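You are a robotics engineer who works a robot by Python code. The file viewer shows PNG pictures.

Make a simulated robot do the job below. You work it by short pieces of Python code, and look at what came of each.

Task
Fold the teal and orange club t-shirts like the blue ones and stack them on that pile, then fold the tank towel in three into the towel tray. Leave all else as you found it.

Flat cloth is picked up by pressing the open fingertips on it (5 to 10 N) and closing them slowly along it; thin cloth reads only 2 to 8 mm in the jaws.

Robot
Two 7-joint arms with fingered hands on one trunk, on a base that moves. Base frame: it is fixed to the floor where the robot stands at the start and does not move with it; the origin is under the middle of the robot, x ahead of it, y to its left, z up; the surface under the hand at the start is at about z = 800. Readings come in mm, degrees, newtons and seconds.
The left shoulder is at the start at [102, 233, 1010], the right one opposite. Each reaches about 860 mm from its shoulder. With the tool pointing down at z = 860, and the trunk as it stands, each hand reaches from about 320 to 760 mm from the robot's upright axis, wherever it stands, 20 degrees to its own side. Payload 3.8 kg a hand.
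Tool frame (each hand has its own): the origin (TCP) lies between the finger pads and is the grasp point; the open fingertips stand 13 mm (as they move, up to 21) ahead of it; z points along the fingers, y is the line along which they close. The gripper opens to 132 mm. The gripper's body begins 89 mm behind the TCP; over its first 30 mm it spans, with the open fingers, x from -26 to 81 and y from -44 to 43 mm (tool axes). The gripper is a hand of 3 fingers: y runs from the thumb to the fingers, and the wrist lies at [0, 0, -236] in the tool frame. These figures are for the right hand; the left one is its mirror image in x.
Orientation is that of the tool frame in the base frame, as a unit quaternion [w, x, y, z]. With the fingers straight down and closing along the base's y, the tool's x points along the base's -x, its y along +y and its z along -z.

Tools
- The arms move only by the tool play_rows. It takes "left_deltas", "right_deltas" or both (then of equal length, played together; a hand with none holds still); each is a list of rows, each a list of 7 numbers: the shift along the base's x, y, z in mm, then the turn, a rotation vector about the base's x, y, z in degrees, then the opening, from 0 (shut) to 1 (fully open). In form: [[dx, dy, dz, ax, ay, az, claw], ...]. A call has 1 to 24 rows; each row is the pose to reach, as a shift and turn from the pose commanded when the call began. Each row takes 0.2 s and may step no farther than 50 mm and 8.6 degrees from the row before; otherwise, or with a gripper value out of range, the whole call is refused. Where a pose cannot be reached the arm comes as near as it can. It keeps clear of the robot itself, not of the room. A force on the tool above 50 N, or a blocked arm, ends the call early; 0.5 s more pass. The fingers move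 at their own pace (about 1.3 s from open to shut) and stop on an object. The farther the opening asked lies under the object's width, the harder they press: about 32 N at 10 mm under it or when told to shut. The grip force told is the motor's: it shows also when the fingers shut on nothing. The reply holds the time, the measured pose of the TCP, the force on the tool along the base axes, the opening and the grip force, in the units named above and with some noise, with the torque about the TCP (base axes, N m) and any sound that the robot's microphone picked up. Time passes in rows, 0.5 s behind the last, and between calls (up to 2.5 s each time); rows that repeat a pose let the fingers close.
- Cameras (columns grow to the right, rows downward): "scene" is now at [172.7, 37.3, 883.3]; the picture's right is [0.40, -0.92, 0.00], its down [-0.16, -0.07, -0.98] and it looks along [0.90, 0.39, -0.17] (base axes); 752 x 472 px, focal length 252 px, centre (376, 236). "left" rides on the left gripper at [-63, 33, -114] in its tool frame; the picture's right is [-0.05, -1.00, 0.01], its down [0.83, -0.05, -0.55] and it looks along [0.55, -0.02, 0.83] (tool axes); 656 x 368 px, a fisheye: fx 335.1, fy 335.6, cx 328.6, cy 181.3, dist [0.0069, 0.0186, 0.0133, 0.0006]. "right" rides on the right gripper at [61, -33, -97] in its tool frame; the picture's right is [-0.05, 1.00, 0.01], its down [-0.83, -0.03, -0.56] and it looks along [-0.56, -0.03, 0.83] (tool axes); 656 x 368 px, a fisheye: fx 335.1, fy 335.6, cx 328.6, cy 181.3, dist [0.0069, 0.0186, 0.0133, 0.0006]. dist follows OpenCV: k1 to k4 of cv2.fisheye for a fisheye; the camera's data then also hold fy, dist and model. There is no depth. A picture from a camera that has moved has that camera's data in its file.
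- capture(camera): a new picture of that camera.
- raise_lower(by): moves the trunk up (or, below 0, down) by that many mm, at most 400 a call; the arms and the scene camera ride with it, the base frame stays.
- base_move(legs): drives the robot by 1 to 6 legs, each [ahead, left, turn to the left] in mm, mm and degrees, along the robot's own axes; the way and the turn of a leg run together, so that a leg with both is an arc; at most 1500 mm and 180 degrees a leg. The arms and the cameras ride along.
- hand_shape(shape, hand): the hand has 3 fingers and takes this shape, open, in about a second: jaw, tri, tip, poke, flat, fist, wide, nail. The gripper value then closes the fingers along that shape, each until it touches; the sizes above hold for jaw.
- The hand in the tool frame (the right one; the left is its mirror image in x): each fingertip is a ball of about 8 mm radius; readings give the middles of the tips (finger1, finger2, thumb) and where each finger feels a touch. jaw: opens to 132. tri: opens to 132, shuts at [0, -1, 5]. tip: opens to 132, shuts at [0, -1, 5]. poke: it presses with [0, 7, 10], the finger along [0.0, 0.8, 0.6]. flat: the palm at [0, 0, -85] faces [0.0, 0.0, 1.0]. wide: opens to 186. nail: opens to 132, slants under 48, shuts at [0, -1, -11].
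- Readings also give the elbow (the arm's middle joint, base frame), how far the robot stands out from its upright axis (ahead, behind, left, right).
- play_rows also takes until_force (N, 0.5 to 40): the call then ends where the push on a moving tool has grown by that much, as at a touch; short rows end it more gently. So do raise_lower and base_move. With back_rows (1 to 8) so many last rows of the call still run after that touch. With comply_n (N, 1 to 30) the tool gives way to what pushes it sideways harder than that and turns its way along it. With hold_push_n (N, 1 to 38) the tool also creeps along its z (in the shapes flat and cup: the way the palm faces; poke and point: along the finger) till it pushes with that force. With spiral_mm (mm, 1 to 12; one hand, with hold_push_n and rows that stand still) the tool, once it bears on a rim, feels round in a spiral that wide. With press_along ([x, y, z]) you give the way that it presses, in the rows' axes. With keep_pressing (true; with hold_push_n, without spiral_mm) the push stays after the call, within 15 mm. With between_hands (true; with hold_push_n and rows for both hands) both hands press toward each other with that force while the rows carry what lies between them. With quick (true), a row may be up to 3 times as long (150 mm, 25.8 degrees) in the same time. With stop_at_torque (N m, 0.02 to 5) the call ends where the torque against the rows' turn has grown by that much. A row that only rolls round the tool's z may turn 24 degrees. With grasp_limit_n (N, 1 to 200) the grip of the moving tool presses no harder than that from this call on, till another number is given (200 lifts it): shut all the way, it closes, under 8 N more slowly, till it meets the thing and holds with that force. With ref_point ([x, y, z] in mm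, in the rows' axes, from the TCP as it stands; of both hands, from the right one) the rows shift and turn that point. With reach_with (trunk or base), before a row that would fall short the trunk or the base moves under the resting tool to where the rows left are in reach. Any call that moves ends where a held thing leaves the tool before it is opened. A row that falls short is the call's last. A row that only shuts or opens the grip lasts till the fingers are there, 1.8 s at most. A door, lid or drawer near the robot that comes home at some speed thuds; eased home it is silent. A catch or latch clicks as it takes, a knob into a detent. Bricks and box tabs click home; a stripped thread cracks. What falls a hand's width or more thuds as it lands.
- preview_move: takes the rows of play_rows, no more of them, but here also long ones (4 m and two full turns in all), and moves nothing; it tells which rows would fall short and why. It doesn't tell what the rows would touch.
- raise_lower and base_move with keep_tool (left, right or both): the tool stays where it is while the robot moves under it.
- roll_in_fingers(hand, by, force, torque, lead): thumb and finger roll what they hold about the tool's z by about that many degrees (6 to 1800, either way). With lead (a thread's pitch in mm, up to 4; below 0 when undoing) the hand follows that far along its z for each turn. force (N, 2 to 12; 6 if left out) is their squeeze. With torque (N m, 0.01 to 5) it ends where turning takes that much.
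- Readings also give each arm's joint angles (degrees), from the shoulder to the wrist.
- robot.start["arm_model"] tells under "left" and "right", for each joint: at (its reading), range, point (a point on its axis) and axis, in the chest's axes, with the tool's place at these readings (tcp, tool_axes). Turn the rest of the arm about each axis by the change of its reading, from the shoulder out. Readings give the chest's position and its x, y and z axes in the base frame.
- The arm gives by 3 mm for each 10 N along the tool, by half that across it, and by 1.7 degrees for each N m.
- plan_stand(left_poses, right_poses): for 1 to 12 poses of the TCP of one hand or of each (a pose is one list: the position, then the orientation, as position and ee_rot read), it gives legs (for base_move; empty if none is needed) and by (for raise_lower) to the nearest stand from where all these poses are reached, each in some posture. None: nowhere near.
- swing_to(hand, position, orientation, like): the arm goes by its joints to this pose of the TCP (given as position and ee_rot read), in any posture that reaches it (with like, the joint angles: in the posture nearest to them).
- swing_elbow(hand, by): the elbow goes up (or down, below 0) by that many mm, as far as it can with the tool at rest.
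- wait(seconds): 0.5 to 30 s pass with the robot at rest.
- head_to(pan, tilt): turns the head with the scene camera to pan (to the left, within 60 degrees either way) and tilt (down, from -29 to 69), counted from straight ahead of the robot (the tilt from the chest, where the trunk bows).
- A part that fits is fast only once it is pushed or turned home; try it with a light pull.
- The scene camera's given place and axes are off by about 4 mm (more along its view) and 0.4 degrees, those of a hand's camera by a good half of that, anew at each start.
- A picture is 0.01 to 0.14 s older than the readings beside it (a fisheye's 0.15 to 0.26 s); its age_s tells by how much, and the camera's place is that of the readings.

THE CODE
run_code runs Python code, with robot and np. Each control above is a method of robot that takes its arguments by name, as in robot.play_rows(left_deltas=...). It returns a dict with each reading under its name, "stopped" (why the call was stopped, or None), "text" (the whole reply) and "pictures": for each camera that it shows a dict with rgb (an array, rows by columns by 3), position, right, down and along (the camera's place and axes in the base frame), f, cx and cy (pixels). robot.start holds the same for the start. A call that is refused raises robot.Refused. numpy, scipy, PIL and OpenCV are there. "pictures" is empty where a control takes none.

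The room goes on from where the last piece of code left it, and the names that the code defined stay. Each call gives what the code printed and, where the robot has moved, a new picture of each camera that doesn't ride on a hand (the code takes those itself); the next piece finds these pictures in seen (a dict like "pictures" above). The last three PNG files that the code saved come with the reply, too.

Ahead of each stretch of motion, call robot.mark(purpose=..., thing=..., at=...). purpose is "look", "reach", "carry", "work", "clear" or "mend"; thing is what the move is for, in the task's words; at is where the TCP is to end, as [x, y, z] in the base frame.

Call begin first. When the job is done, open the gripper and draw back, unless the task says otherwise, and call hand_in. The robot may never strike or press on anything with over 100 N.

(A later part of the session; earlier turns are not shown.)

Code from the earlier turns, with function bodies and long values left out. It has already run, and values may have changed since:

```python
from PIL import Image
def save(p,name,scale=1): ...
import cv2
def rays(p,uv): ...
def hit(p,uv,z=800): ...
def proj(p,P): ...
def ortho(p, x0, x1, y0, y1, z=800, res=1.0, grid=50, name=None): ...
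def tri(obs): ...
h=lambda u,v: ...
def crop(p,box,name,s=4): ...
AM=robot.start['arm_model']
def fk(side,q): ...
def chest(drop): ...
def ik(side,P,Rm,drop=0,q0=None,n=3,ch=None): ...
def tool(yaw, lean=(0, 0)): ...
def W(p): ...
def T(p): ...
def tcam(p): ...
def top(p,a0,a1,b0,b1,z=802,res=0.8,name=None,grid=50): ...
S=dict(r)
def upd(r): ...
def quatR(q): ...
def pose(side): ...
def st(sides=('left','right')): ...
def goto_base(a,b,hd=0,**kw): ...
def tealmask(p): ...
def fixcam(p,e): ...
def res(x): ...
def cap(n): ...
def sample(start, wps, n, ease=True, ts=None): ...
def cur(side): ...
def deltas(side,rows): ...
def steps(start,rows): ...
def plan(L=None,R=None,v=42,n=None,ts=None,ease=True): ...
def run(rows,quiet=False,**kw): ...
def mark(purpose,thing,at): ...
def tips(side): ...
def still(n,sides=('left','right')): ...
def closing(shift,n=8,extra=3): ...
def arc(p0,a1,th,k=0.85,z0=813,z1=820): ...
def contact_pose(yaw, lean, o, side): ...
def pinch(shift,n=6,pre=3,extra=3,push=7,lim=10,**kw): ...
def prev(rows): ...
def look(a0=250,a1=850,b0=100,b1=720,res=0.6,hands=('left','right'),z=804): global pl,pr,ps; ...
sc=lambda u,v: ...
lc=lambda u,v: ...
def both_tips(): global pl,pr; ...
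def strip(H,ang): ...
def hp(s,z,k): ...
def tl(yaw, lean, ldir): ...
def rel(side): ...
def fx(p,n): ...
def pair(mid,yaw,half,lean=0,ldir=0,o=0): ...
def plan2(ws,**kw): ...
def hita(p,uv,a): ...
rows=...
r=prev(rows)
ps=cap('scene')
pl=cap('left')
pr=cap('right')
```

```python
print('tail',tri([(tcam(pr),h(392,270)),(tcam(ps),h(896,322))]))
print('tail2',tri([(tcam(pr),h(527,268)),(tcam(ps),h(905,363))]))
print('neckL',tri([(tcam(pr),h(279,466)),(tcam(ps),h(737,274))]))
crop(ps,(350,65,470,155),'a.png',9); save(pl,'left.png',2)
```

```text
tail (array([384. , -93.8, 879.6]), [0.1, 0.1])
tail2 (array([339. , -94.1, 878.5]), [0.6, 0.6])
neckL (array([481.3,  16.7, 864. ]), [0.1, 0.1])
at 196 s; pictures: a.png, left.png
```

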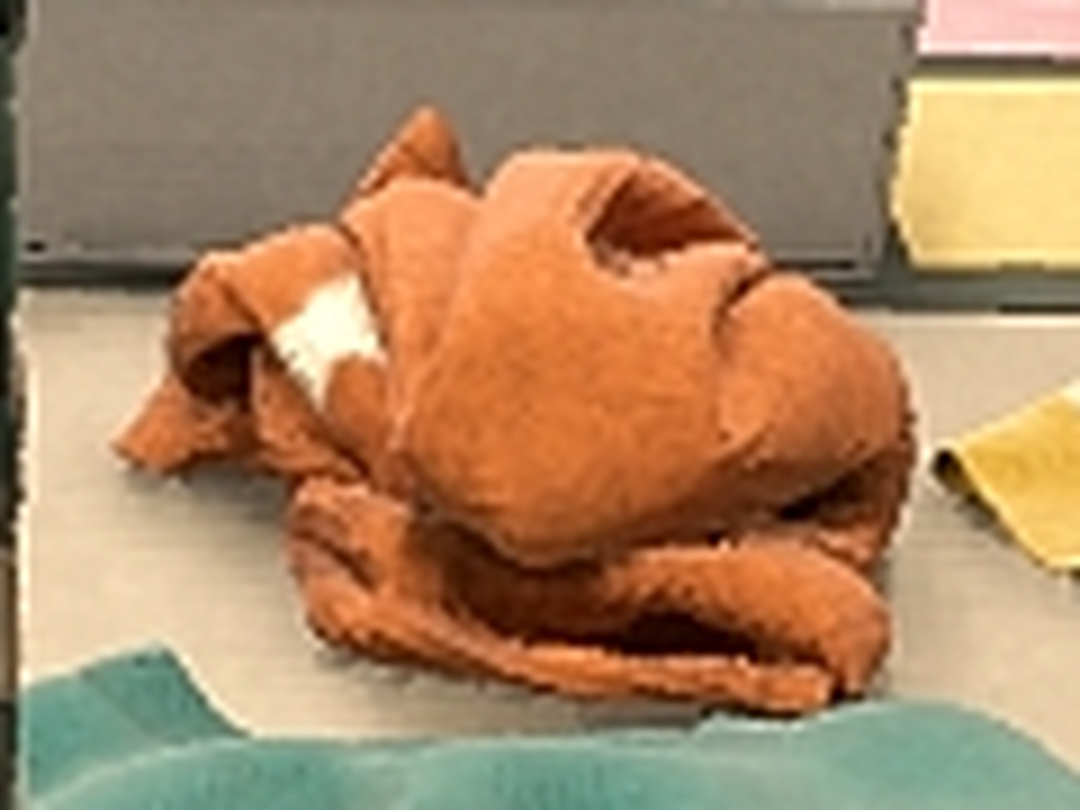

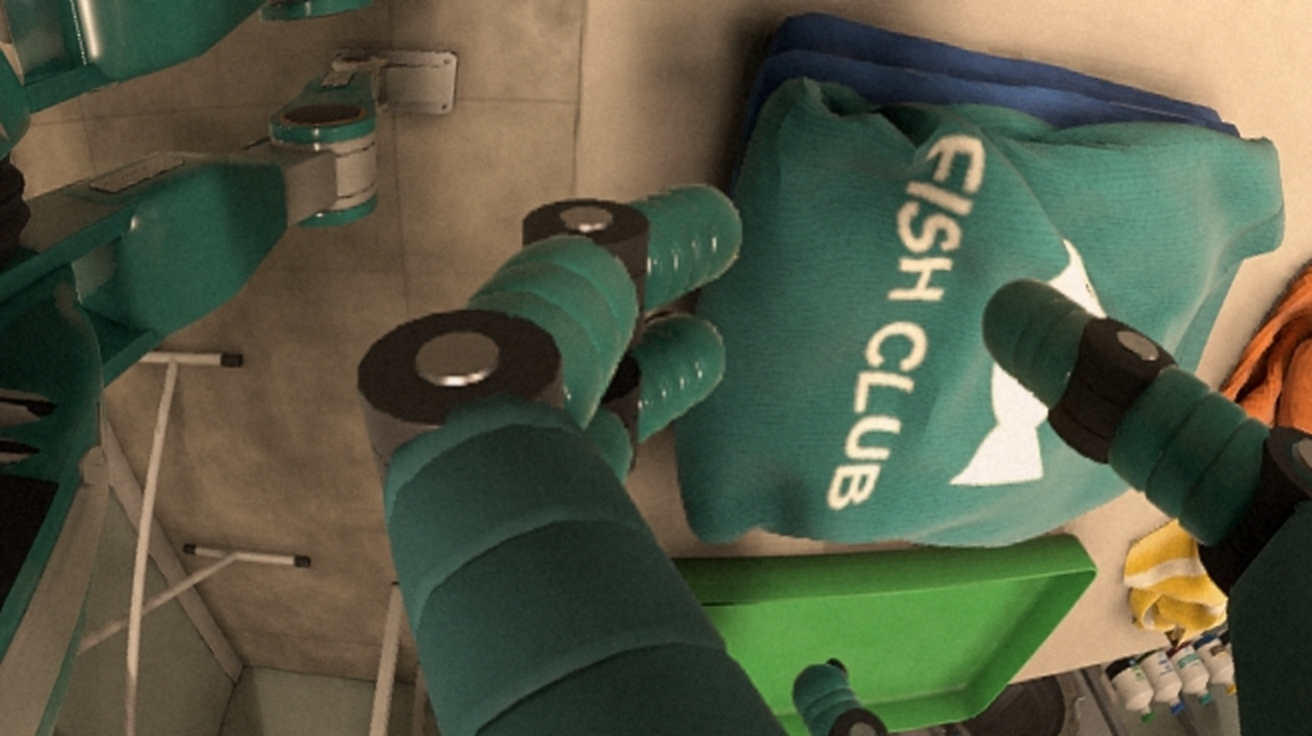

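```python
mark('reach','orange t-shirt',[590,-150,990])
goto_base(0,20)
rows=plan(L=[(np.array([600,70,1000]),tl(182,15,0),46)],R=[(np.array([590,-150,990]),tl(182,15,0),46)])
r=prev(rows)
if 'every row is in reach' in r['text']:
    run(rows)
    ps=cap('scene'); pl=cap('left'); pr=cap('right')
    save(ps,'scene.png',2); save(pl,'left.png',2); save(pr,'right.png',2)
```

```text
preview 8 rows: every row is in reach
left joints allow a turn about the tool's z of: [230.0, -110.0]
right joints allow a turn about the tool's z of: [320.0, -40.0]
t 199.5 stopped None base [-3.2, 20.6, 4.7]
left [ 599.2   70.2 1000.2] yaw -177.8 z [ 0.26 -0.   -0.97] F [-0.7  1.2  0.9] open 45.8 grip 0.2 q [103, 35, -84, 70, -90, 76, 59]
right [ 589.4 -151.   989.9] yaw -178.1 z [ 0.26 -0.   -0.97] F [-1.3 -0.8  0.6] open 44.8 grip 0.0 q [89, 50, -69, 83, 80, -82, -130]
at 199 s; pictures: scene, scene.png, left.png, right.png
```

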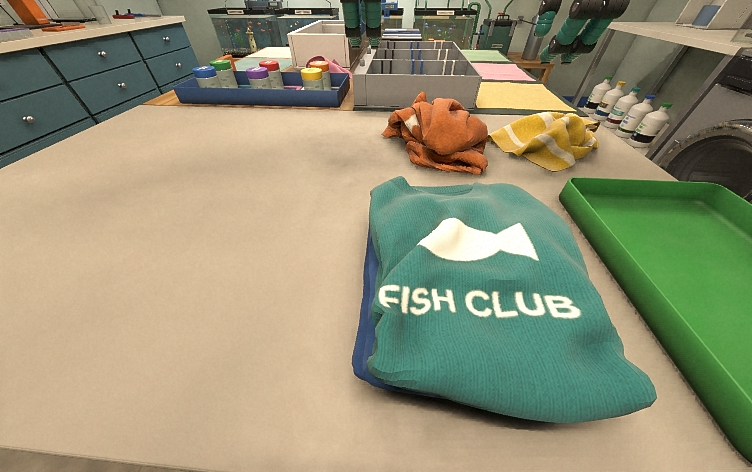

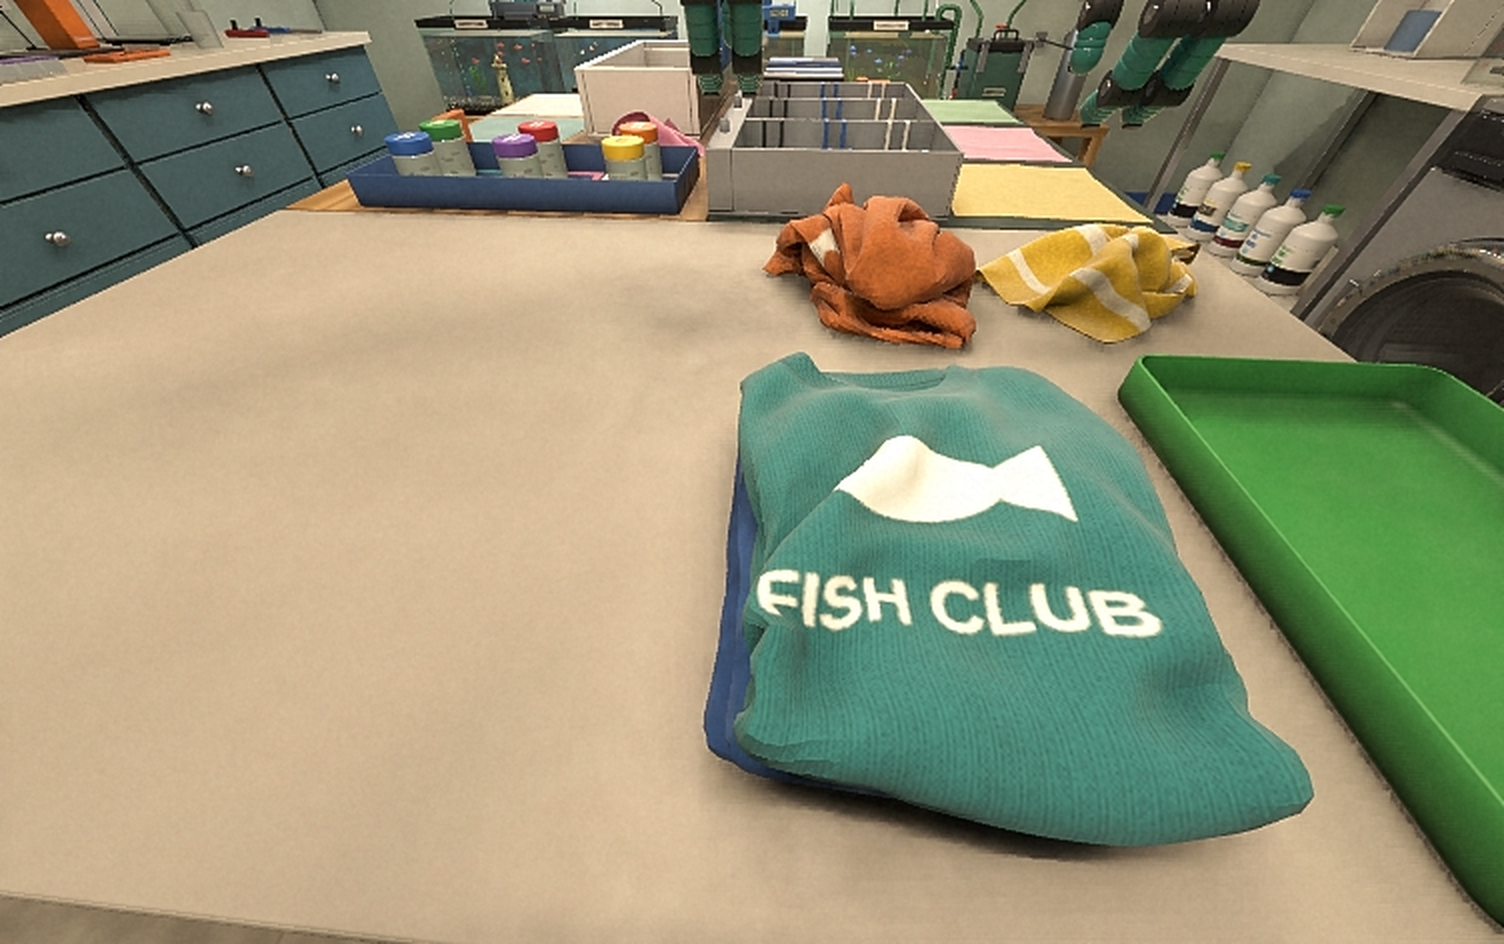

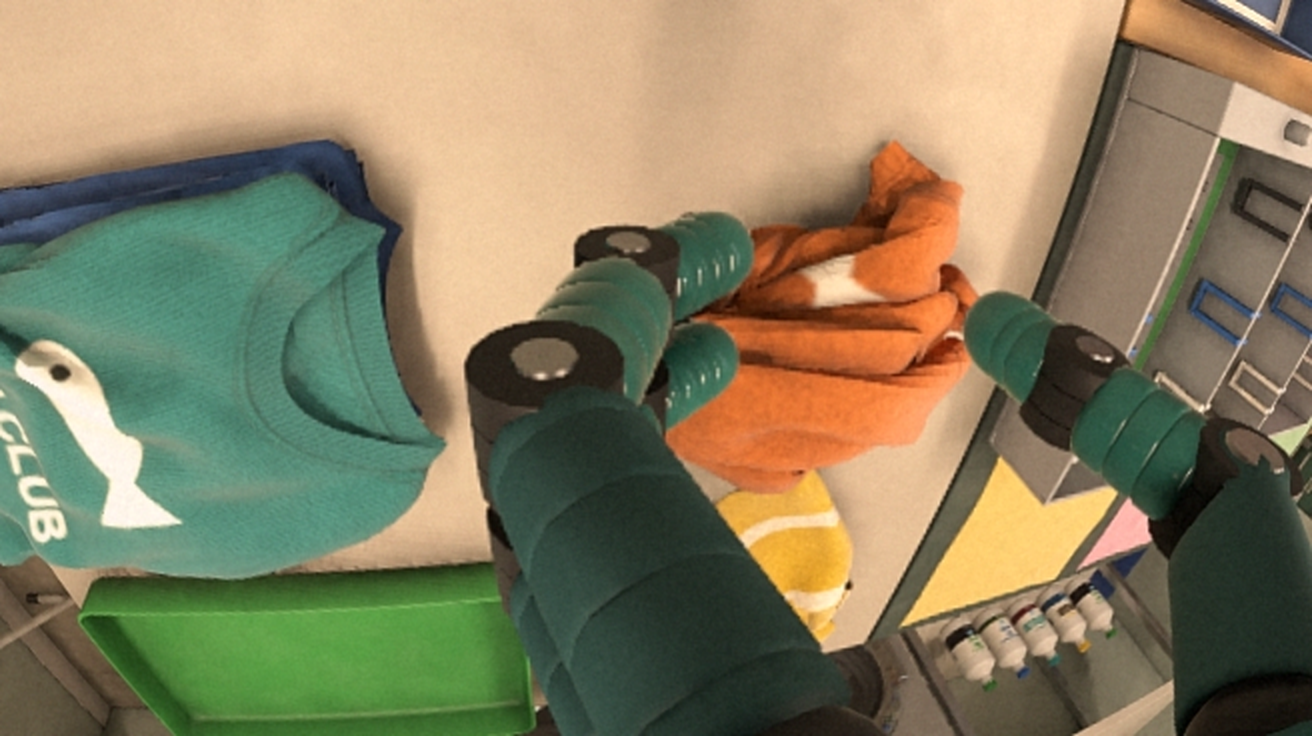

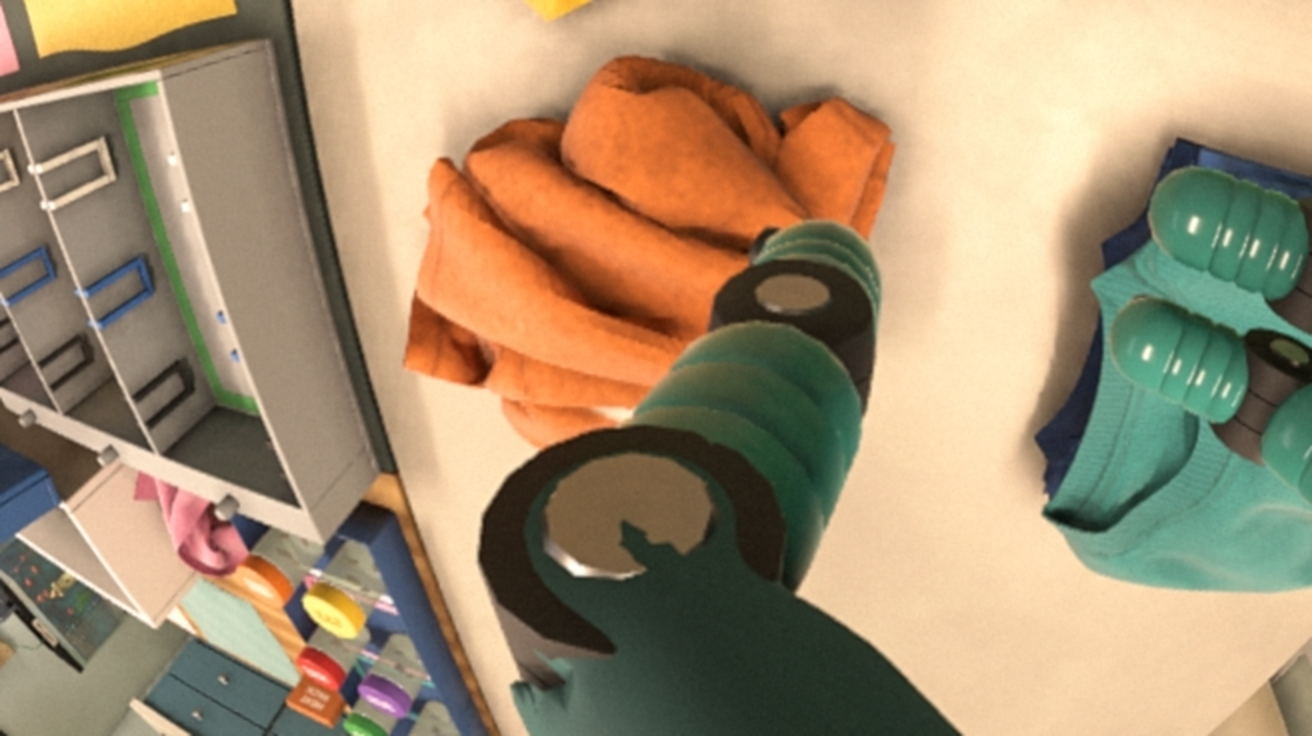

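```python
crop(ps,(375,85,500,180),'a.png',9); crop(pr,(190,15,460,240),'b.png',4); crop(pl,(320,55,510,260),'c.png',4)
ts_,tl_,tr_=tcam(ps),tcam(pl),tcam(pr)
print('near right corner',tri([(tr_,h(892,143)),(ts_,h(960,343))]))
print('left tip',tri([(tl_,h(895,141)),(ts_,h(764,269))]))
print('top spike',tri([(tr_,h(405,365)),(ts_,h(845,183))]))
```

```text
near right corner (array([ 597.1, -122.8,  806.9]), [3.4, 3.4])
left tip (array([740.1,  60. , 805.2]), [0.6, 0.6])
top spike (array([799.8, -23.2, 872.8]), [2.6, 2.6])
at 199 s; pictures: a.png, b.png, c.png
```

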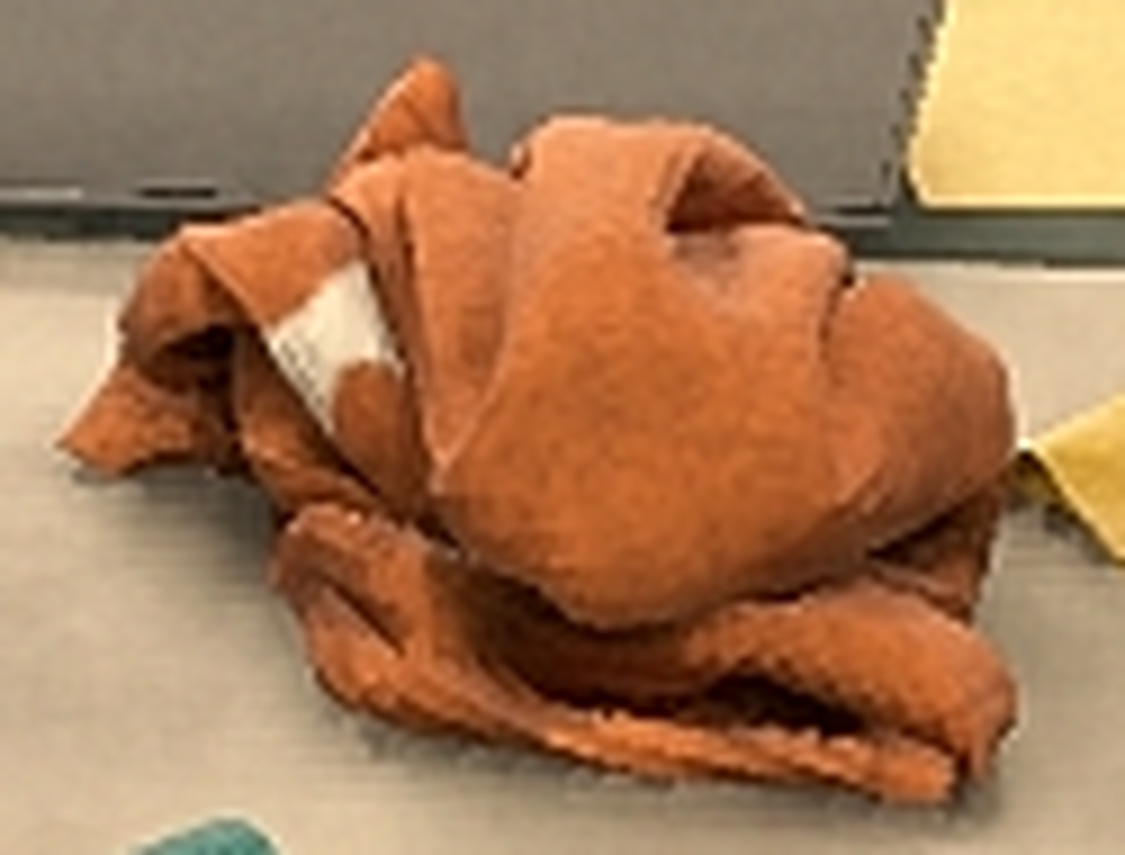

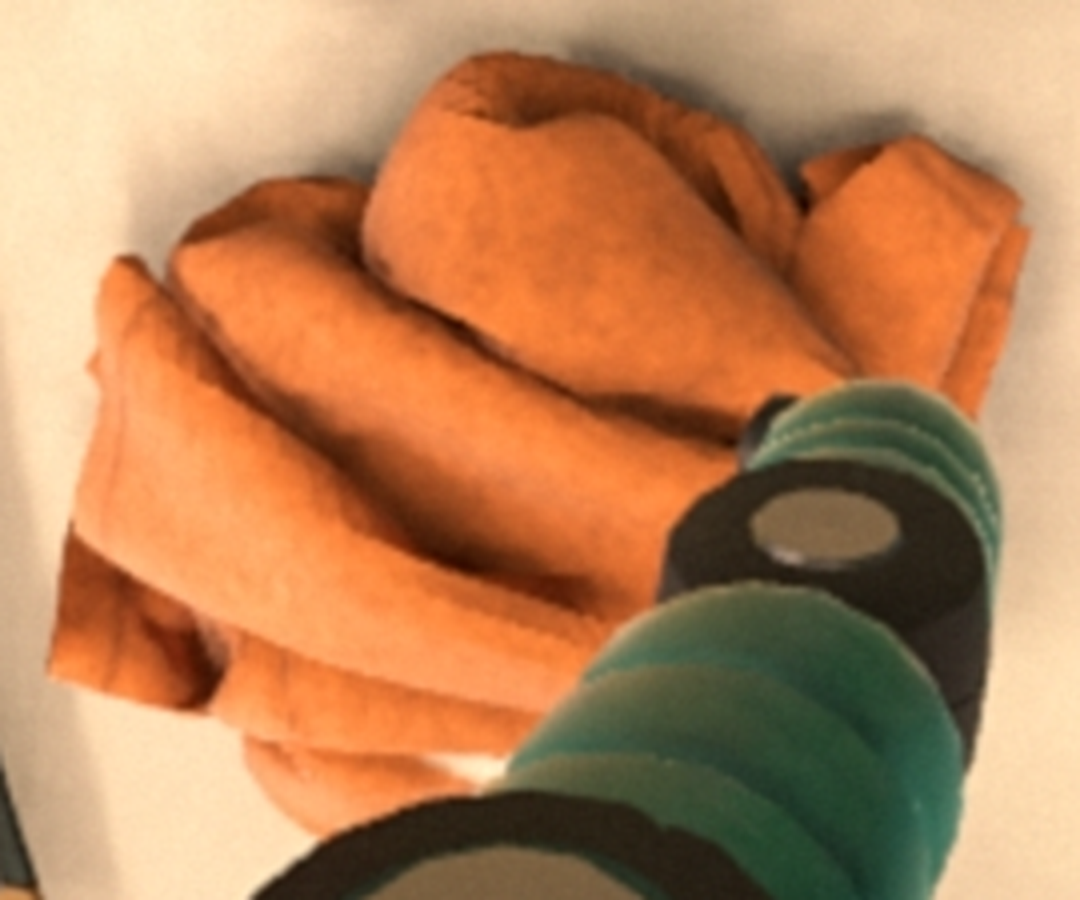

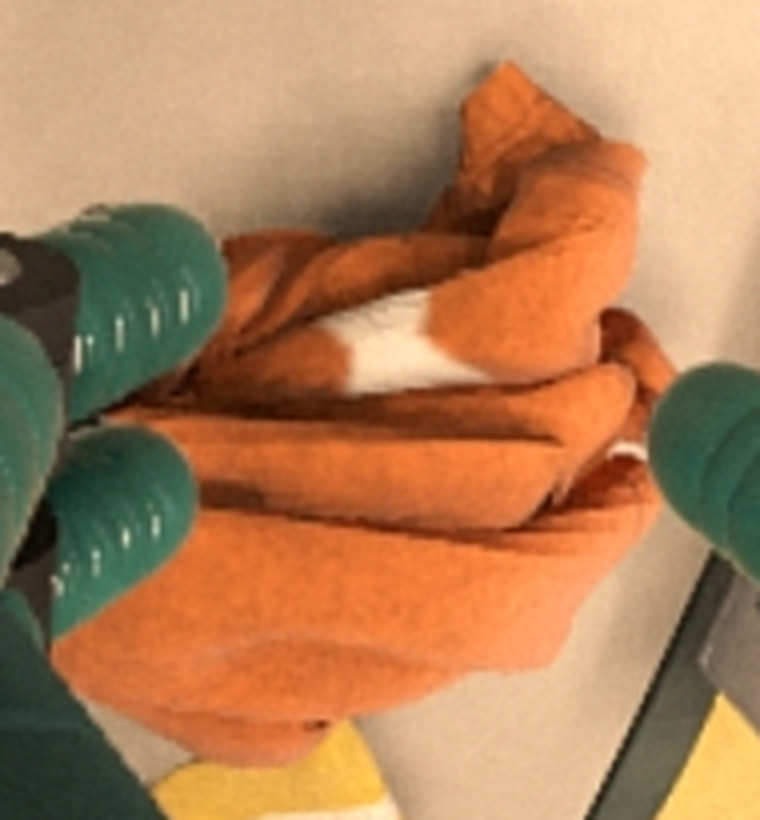

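```python
print(tri([(tr_,(208.5,146)),(ts_,(434,99))]), tri([(tl_,(479,184)),(ts_,(434,99))]), tri([(tr_,(208.5,146)),(tl_,(479,184))]))
print(tri([(tr_,(221,80)),(ts_,(464,108))]))
print(tri([(tr_,(215,110)),(tl_,(458,221))]), tri([(tr_,(221,80)),(tl_,(458,221))]))
print('pleat2',tri([(tr_,(233,81)),(ts_,(469,113))]))
print('nose',tri([(tl_,(333,221)),(ts_,(442,154))]), tri([(tl_,(350,160)),(ts_,(423,139))]))
Image.fromarray(np.hstack([top(pl,570,870,-170,90,z=865,res=0.4),top(pr,570,870,-170,90,z=865,res=0.4)])).save('a.png')
```

```text
(array([796.7, -51.7, 857.7]), [5.0, 5.0]) (array([777.2, -44.8, 866.3]), [1.1, 1.1]) (array([794.5, -55. , 852.4]), [2.0, 2.0])
(array([ 776.1, -113.7,  849.3]), [3.8, 3.8])
(array([771.3, -97.3, 864.3]), [1.7, 1.7]) (array([ 782.3, -113.9,  845. ]), [5.0, 5.0])
pleat2 (array([ 761.4, -117.9,  848.1]), [1.6, 1.6])
nose (array([611.9, -65.2, 845.7]), [19.7, 19.7]) (array([629.1, -18.6, 847. ]), [0.2, 0.2])
at 199 s; pictures: a.png
```

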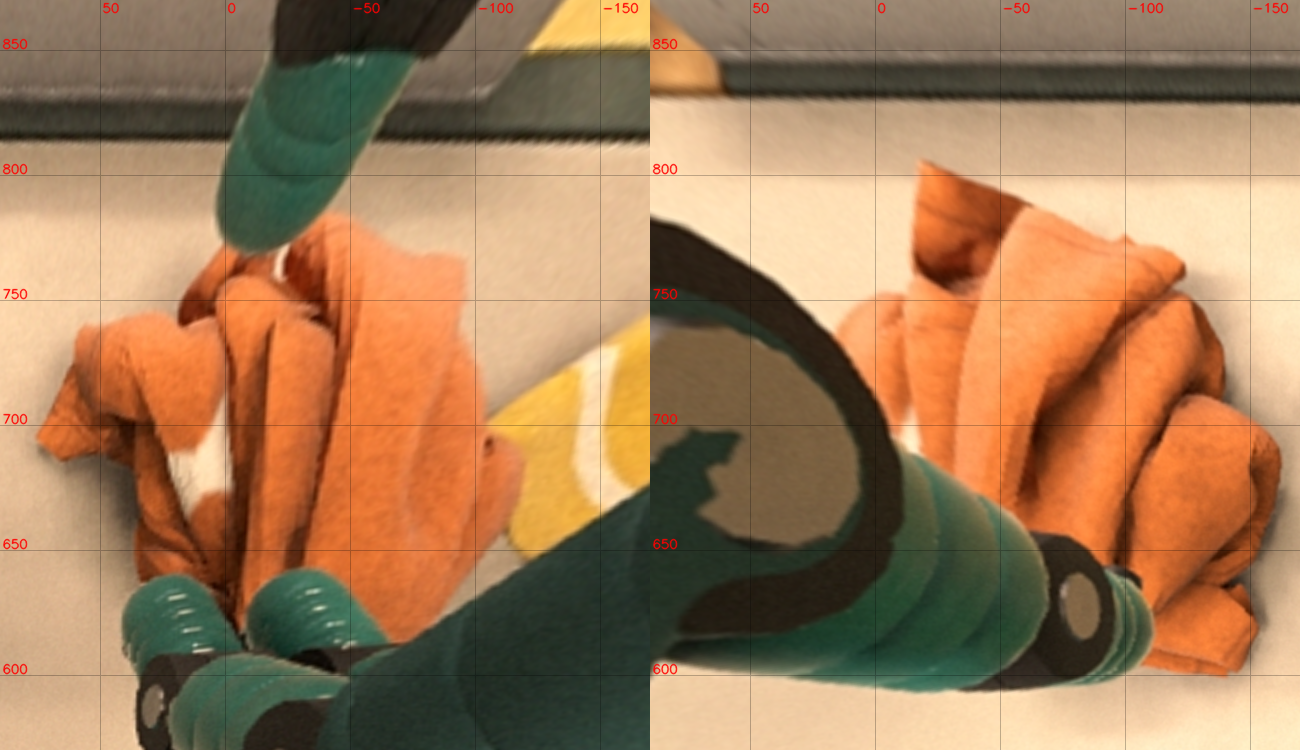

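```python
mark('reach','orange t-shirt',[758,-70,862])
RL=tl(72,38,-18)
zt=RL[:,2]
G=np.array([760,-70,860.])
rows=plan(L=[(np.array([680,-20,975]),tl(110,28,-10),60),(G-zt*45,RL,64)],R=[(np.array([470,-290,1000]),tl(150,10,0),46)])
r=prev(rows)
if 'every row is in reach' in r['text']:
    run(rows)
    ps=cap('scene'); pl=cap('left')
    crop(ps,(350,40,520,190),'a.png',6); save(pl,'left.png',2)
    print(tips('left'))
```

```text
preview 18 rows: left hand would fall short: row 16, 17, 18 (row 16: the arm is stretched; short by 8.0 mm and 2.0 degrees; the last pose is in reach with the trunk moved by -100.0 mm; with reach_with the robot looks for a place from which the rows are in reach)
at 199 s; pictures: scene
```

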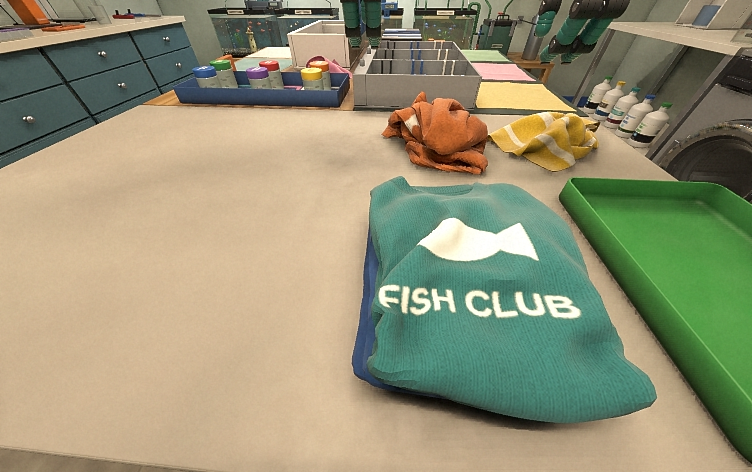

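```python
print({k:S[k] for k in S if 'chest' in k or 'trunk' in k or 'elbow' in k or 'stands' in k})
print(AM['left']['range'])
c,Rc=chest(0); print('shoulder',c+Rc@np.array(AM['left']['point'][1]))
for bb in (20,-80,-160):
  for lean in (38,48,56):
    for drop in (0,80):
        Rm=tl(75,lean,-15); e_,q=ik('left',G-[0,bb,0],Rm,drop,q0=S['left_joints'] if 'left_joints' in S else None)
        print(bb,lean,drop,round(e_,1),np.round(q))
```

```text
{'left_elbow': [319.1, 324.8, 1249.1], 'right_elbow': [346.0, -336.2, 1207.1], 'trunk travel left (down, up)': [-479.0, 2.0], 'stands out': [660.0, 280.0, 350.0, 450.0], 'chest position': [-16.2, 16.8, 1181.8], 'chest axes': [[0.9881, 0.0817, -0.1305], [-0.0824, 0.9966, 0.0], [0.13, 0.0107, 0.9915]]}
[[-66.0, 170.0], [-23.0, 147.0], [-147.0, 147.0], [2.0, 144.0], [-164.0, 164.0], [-115.0, 115.0], [-172.0, 172.0]]
shoulder [  24.54096037  232.9        1209.62743603]
20 38 0 47.3 [ 90.  -4. -90.  11. -97.  36. -63.]
20 38 80 6.6 [109.  -0. -84.  11. -97.  47. -65.]
20 48 0 29.1 [  86.   -5.  -72.   11. -125.   29.  -55.]
20 48 80 0.0 [ 107.   12.  -90.   38. -118.   40.  -36.]
20 56 0 18.9 [  85.   -6.  -90.   11. -126.   21.  -38.]
20 56 80 0.0 [ 103.   15.  -88.   48. -140.   40.  -19.]
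-80 38 0 14.5 [ 88.   4. -88.  11. -89.  37. -76.]
-80 38 80 0.0 [ 104.   26.  -83.   47. -108.   49.  -51.]
-80 48 0 0.0 [  85.   11.  -87.   26. -113.   28.  -53.]
-80 48 80 0.0 [ 101.   31.  -84.   60. -127.   43.  -33.]
-80 56 0 0.0 [  82.   15.  -86.   38. -143.   25.  -26.]
-80 56 80 0.0 [  96.   33.  -82.   67. -146.   41.  -20.]
-160 38 0 0.0 [ 85.  16. -81.  22. -94.  38. -79.]
-160 38 80 0.0 [ 100.   38.  -80.   58. -109.   48.  -54.]
-160 48 0 0.0 [  83.   26.  -88.   43. -117.   27.  -48.]
-160 48 80 0.0 [  96.   42.  -80.   69. -127.   41.  -38.]
-160 56 0 0.0 [  77.   28.  -81.   50. -145.   25.  -29.]
-160 56 80 0.0 [  91.   44.  -77.   74. -145.   39.  -26.]
at 199 s; pictures: none, as the robot has not moved
```

```python
print('bottle',tri([(tl_,h(988,686)),(ts_,h(1334,211))]),tri([(tl_,h(1113,630)),(ts_,h(1216,158))]))
print('washer door',tri([(tl_,h(860,648)),(ts_,h(1480,240))]))
for bb in (-100,-130):
  for lean in (42,46):
        Rm=tl(75,lean,-15); e_,q=ik('left',G-[0,bb,0],Rm,0); print(bb,lean,round(e_,1),np.round(q))
```

```text
bottle (array([ 1816.7, -1442.3,   563.7]), [2.6, 2.6]) (array([ 2492.6, -1513.3,   536.3]), [4.2, 4.2])
washer door (array([1016.7, -811.3,  720.6]), [100.9, 100.9])
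-100 42 0.8 [ 86.   5. -82.  11. -94.  33. -78.]
-100 46 0.0 [  85.   14.  -86.   29. -110.   30.  -57.]
-130 42 0.0 [  84.   16.  -78.   27. -107.   35.  -68.]
-130 46 0.0 [  84.   20.  -87.   36. -111.   29.  -54.]
at 199 s; pictures: none, as the robot has not moved
```

```python
mark('reach','orange t-shirt',[758,-70,862])
goto_base(0,-135)
RL=tl(75,45,-15); zt=RL[:,2]
rows=plan(L=[(np.array([670,-55,965]),tl(115,32,-10),60),(G-zt*45,RL,64)],R=[(np.array([440,-390,1010]),tl(150,10,0),46)])
r=prev(rows)
if 'every row is in reach' in r['text']:
    run(rows)
    ps=cap('scene'); pl=cap('left')
    save(ps,'scene.png',2); save(pl,'left.png',2)
    print(tips('left'))
```

```text
preview 17 rows: every row is in reach
left joints allow a turn about the tool's z of: [160.0, -250.0]
right joints allow a turn about the tool's z of: [260.0, -80.0]
t 205.6 stopped None base [16.0, -135.7, 4.7]
left [729.2 -63.  892. ] yaw 75.1 z [ 0.69 -0.18 -0.7 ] F [-0.5  0.2 -0.1] open 62.9 grip 0.2 q [90, 32, -97, 59, -119, 32, -34]
right [ 439.7 -390.9 1009.4] yaw 149.8 z [ 0.18 -0.   -0.98] F [-0.8 -0.9  0.8] open 44.8 grip 0.1 q [80, 77, -62, 118, 89, -86, -90]
[[ 751.11722906  -28.3599417   897.04272746]
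 [ 734.53043952  -23.85943474  879.8635584 ]
 [ 720.67813528 -103.5182901   888.34650783]]
at 206 s; pictures: scene, scene.png, left.png
```

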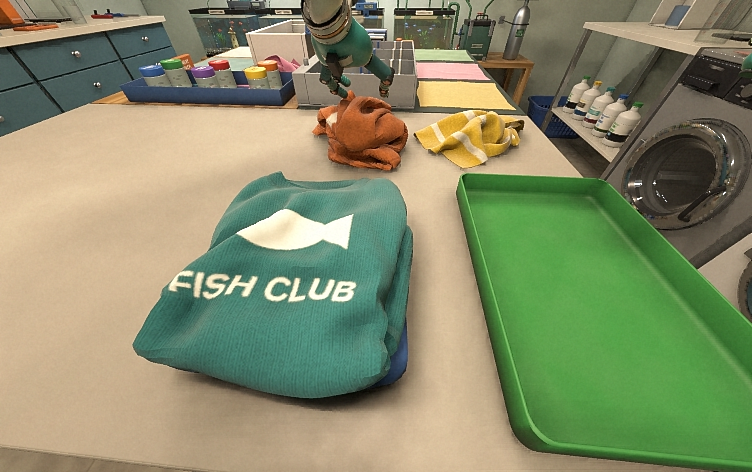

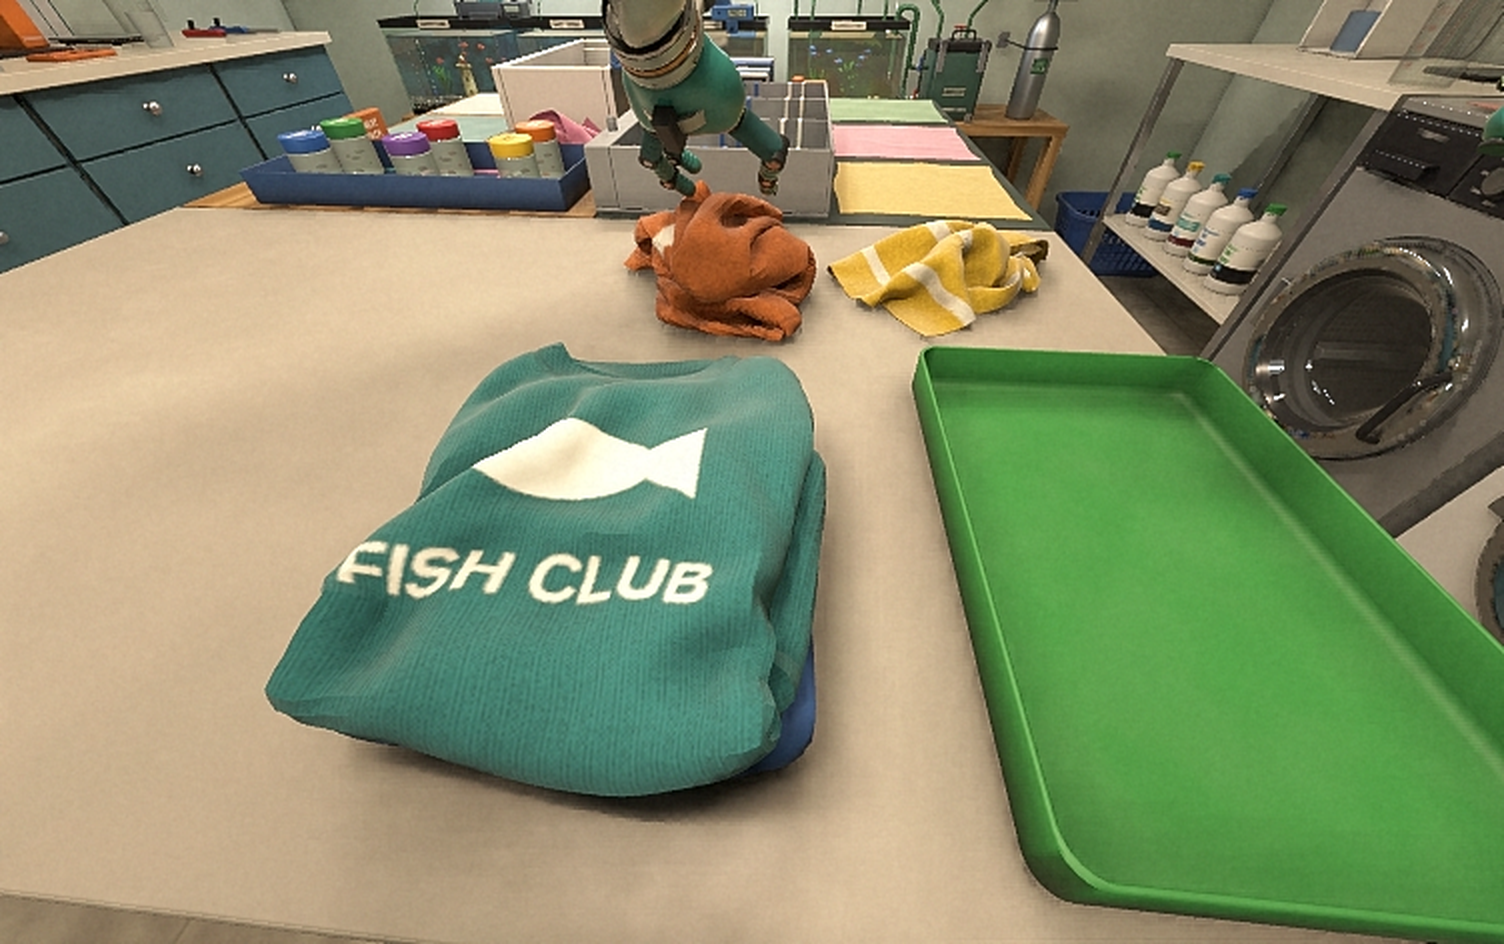

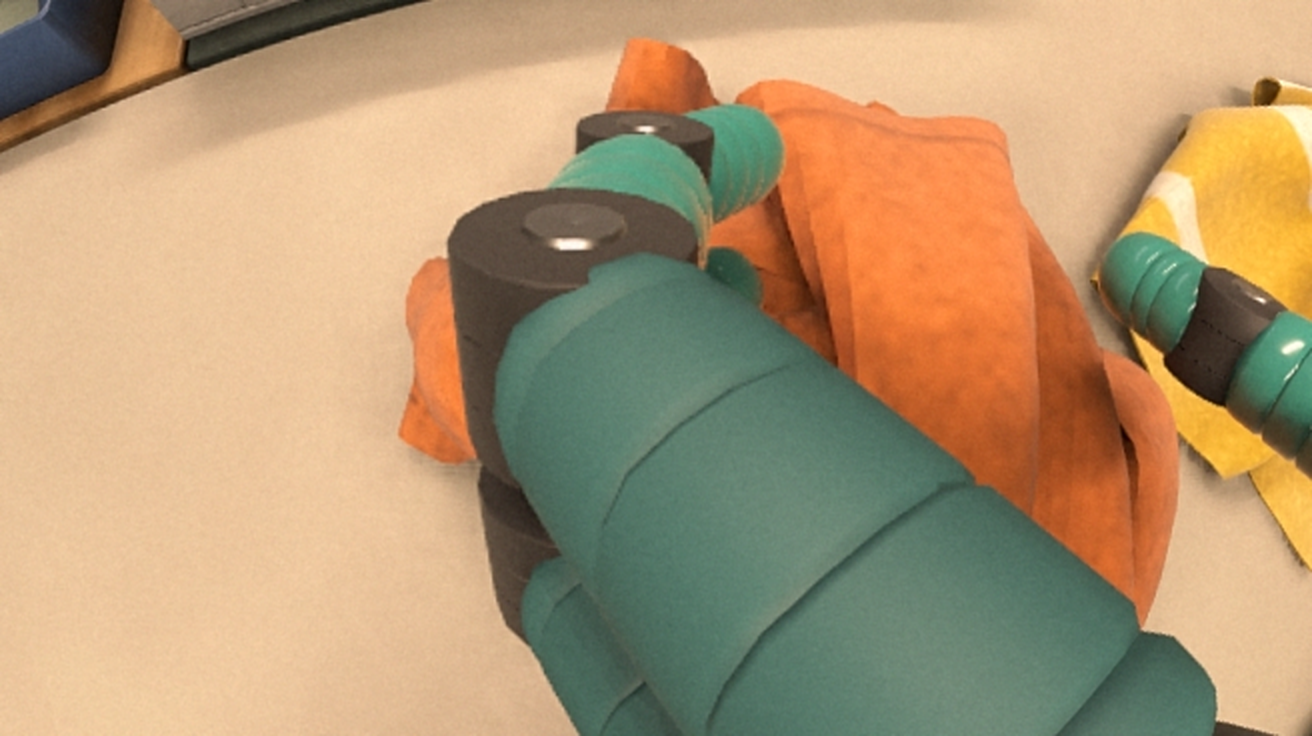

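```python
tl2=tcam(pl)
print(tri([(tl2,h(1003,128)),(tl_,(458,221)),(tr_,(215,110))]), tri([(tl2,h(770,82)),(tl_,(479,184))]))
print(tri([(tl2,h(630,40)),(tr_,h(405,365))]))
im=top(pl,680,830,-140,10,z=860,res=0.2,grid=20)
p0=pose('left')[0]
for t in tips('left')-p0+G+[0,-3,-3]: cv2.circle(im,(int((10-t[1])/0.2),int((830-t[0])/0.2)),40,(255,0,0),1); print(t)
Image.fromarray(im).save('a.png')
```

```text
(array([766.8, -98.9, 868.6]), [4.8, 4.8, 2.8]) (array([795.2, -58.3, 848.3]), [1.2, 1.2])
(array([798.2, -24.4, 869.6]), [1.6, 1.6])
[781.92414117 -38.39923507 862.04272746]
[765.33735163 -33.89872812 844.8635584 ]
[ 751.4850474  -113.55758347  853.34650783]
at 206 s; pictures: a.png
```

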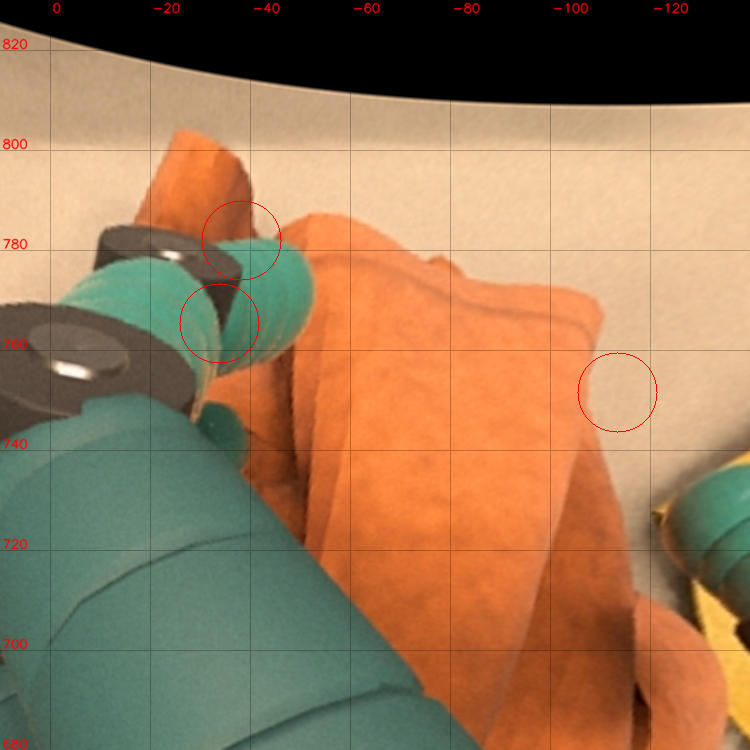

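```python
G=np.array([749,-72,860.])
mark('reach','orange t-shirt',G)
rows=plan(L=[(np.array([743,-71,876]),RL,64),(G,RL,62)],n=4)
run(rows,quiet=True)
run(closing({'left':[0,0,0]},n=5,extra=2),grasp_limit_n=16)
pl=cap('left'); save(pl,'left.png',2); ps=cap('scene'); crop(ps,(280,40,450,190),'a.png',6)
```

```text
left joints allow a turn about the tool's z of: [130.0, -250.0]
left joints allow a turn about the tool's z of: [130.0, -250.0]
t 209.0 stopped None base [16.0, -135.7, 4.7]
left [749.  -72.4 859.7] yaw 75.0 z [ 0.68 -0.19 -0.71] F [-0.1  0.6  0.6] open 11.8 grip 15.9 q [87, 23, -96, 43, -110, 28, -46]
at 209 s; pictures: scene, left.png, a.png
```

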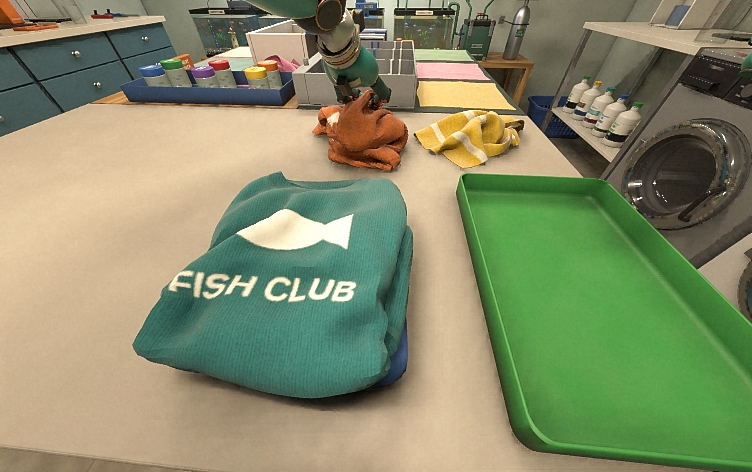

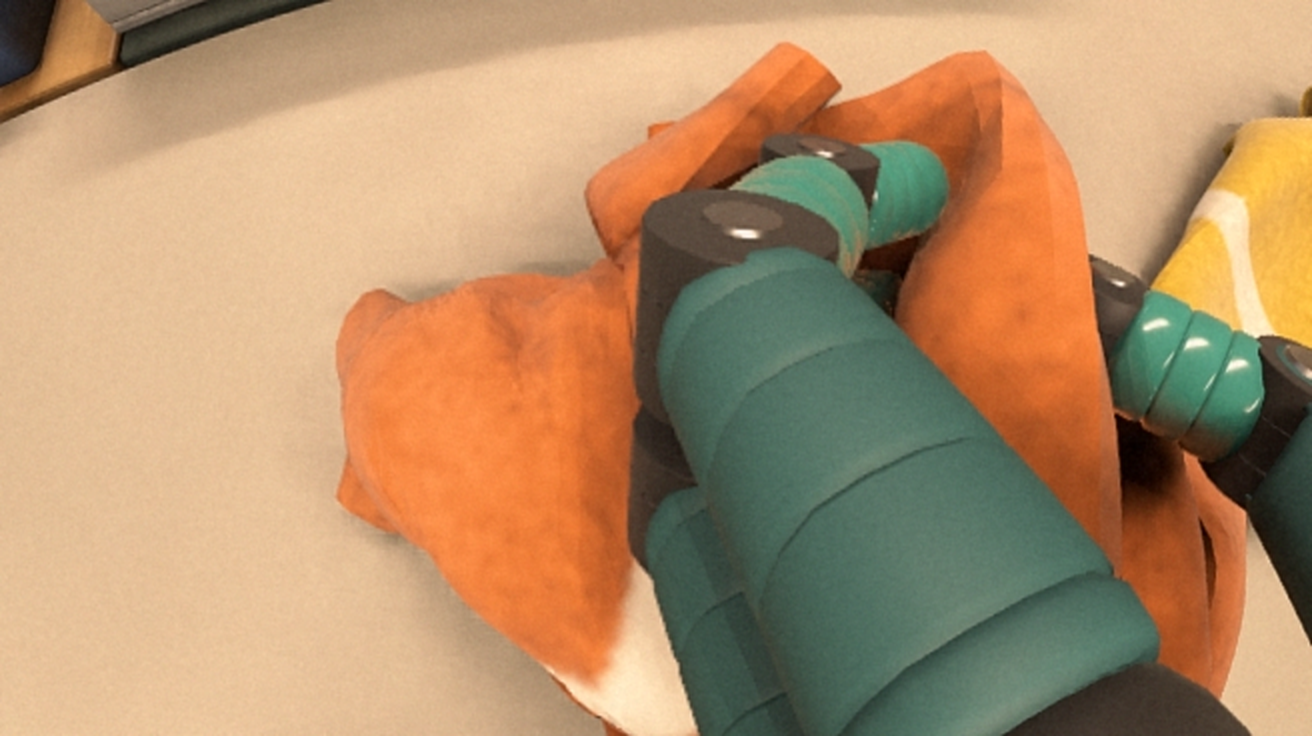

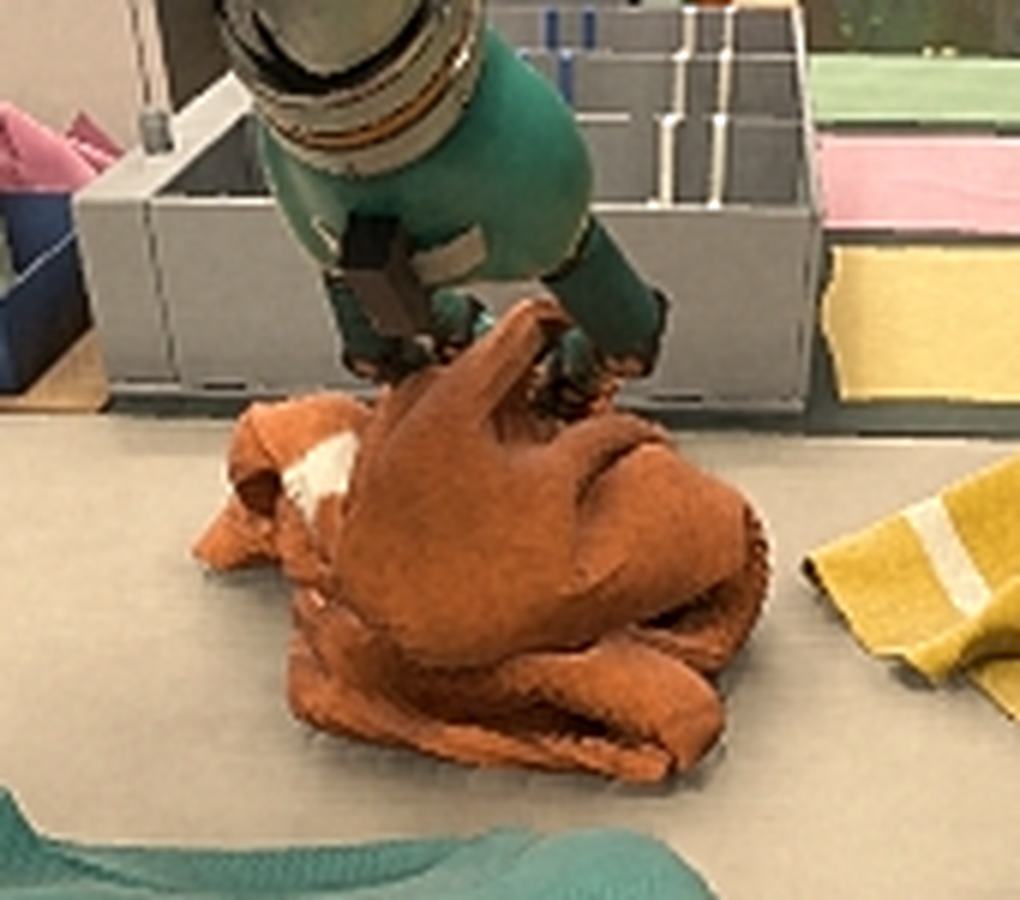

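```python
mark('look','orange t-shirt',pose('left')[0])
upd(robot.head_to(pan=12,tilt=-5))
ps=cap('scene'); save(ps,'scene.png',2)
print(tcam(ps)['position'],tcam(ps)['along'])
```

```text
[ 208.59497467 -116.19419067 1115.17553162] [ 0.97804344  0.20838086 -0.00399527]
at 211 s; pictures: scene, scene.png
```

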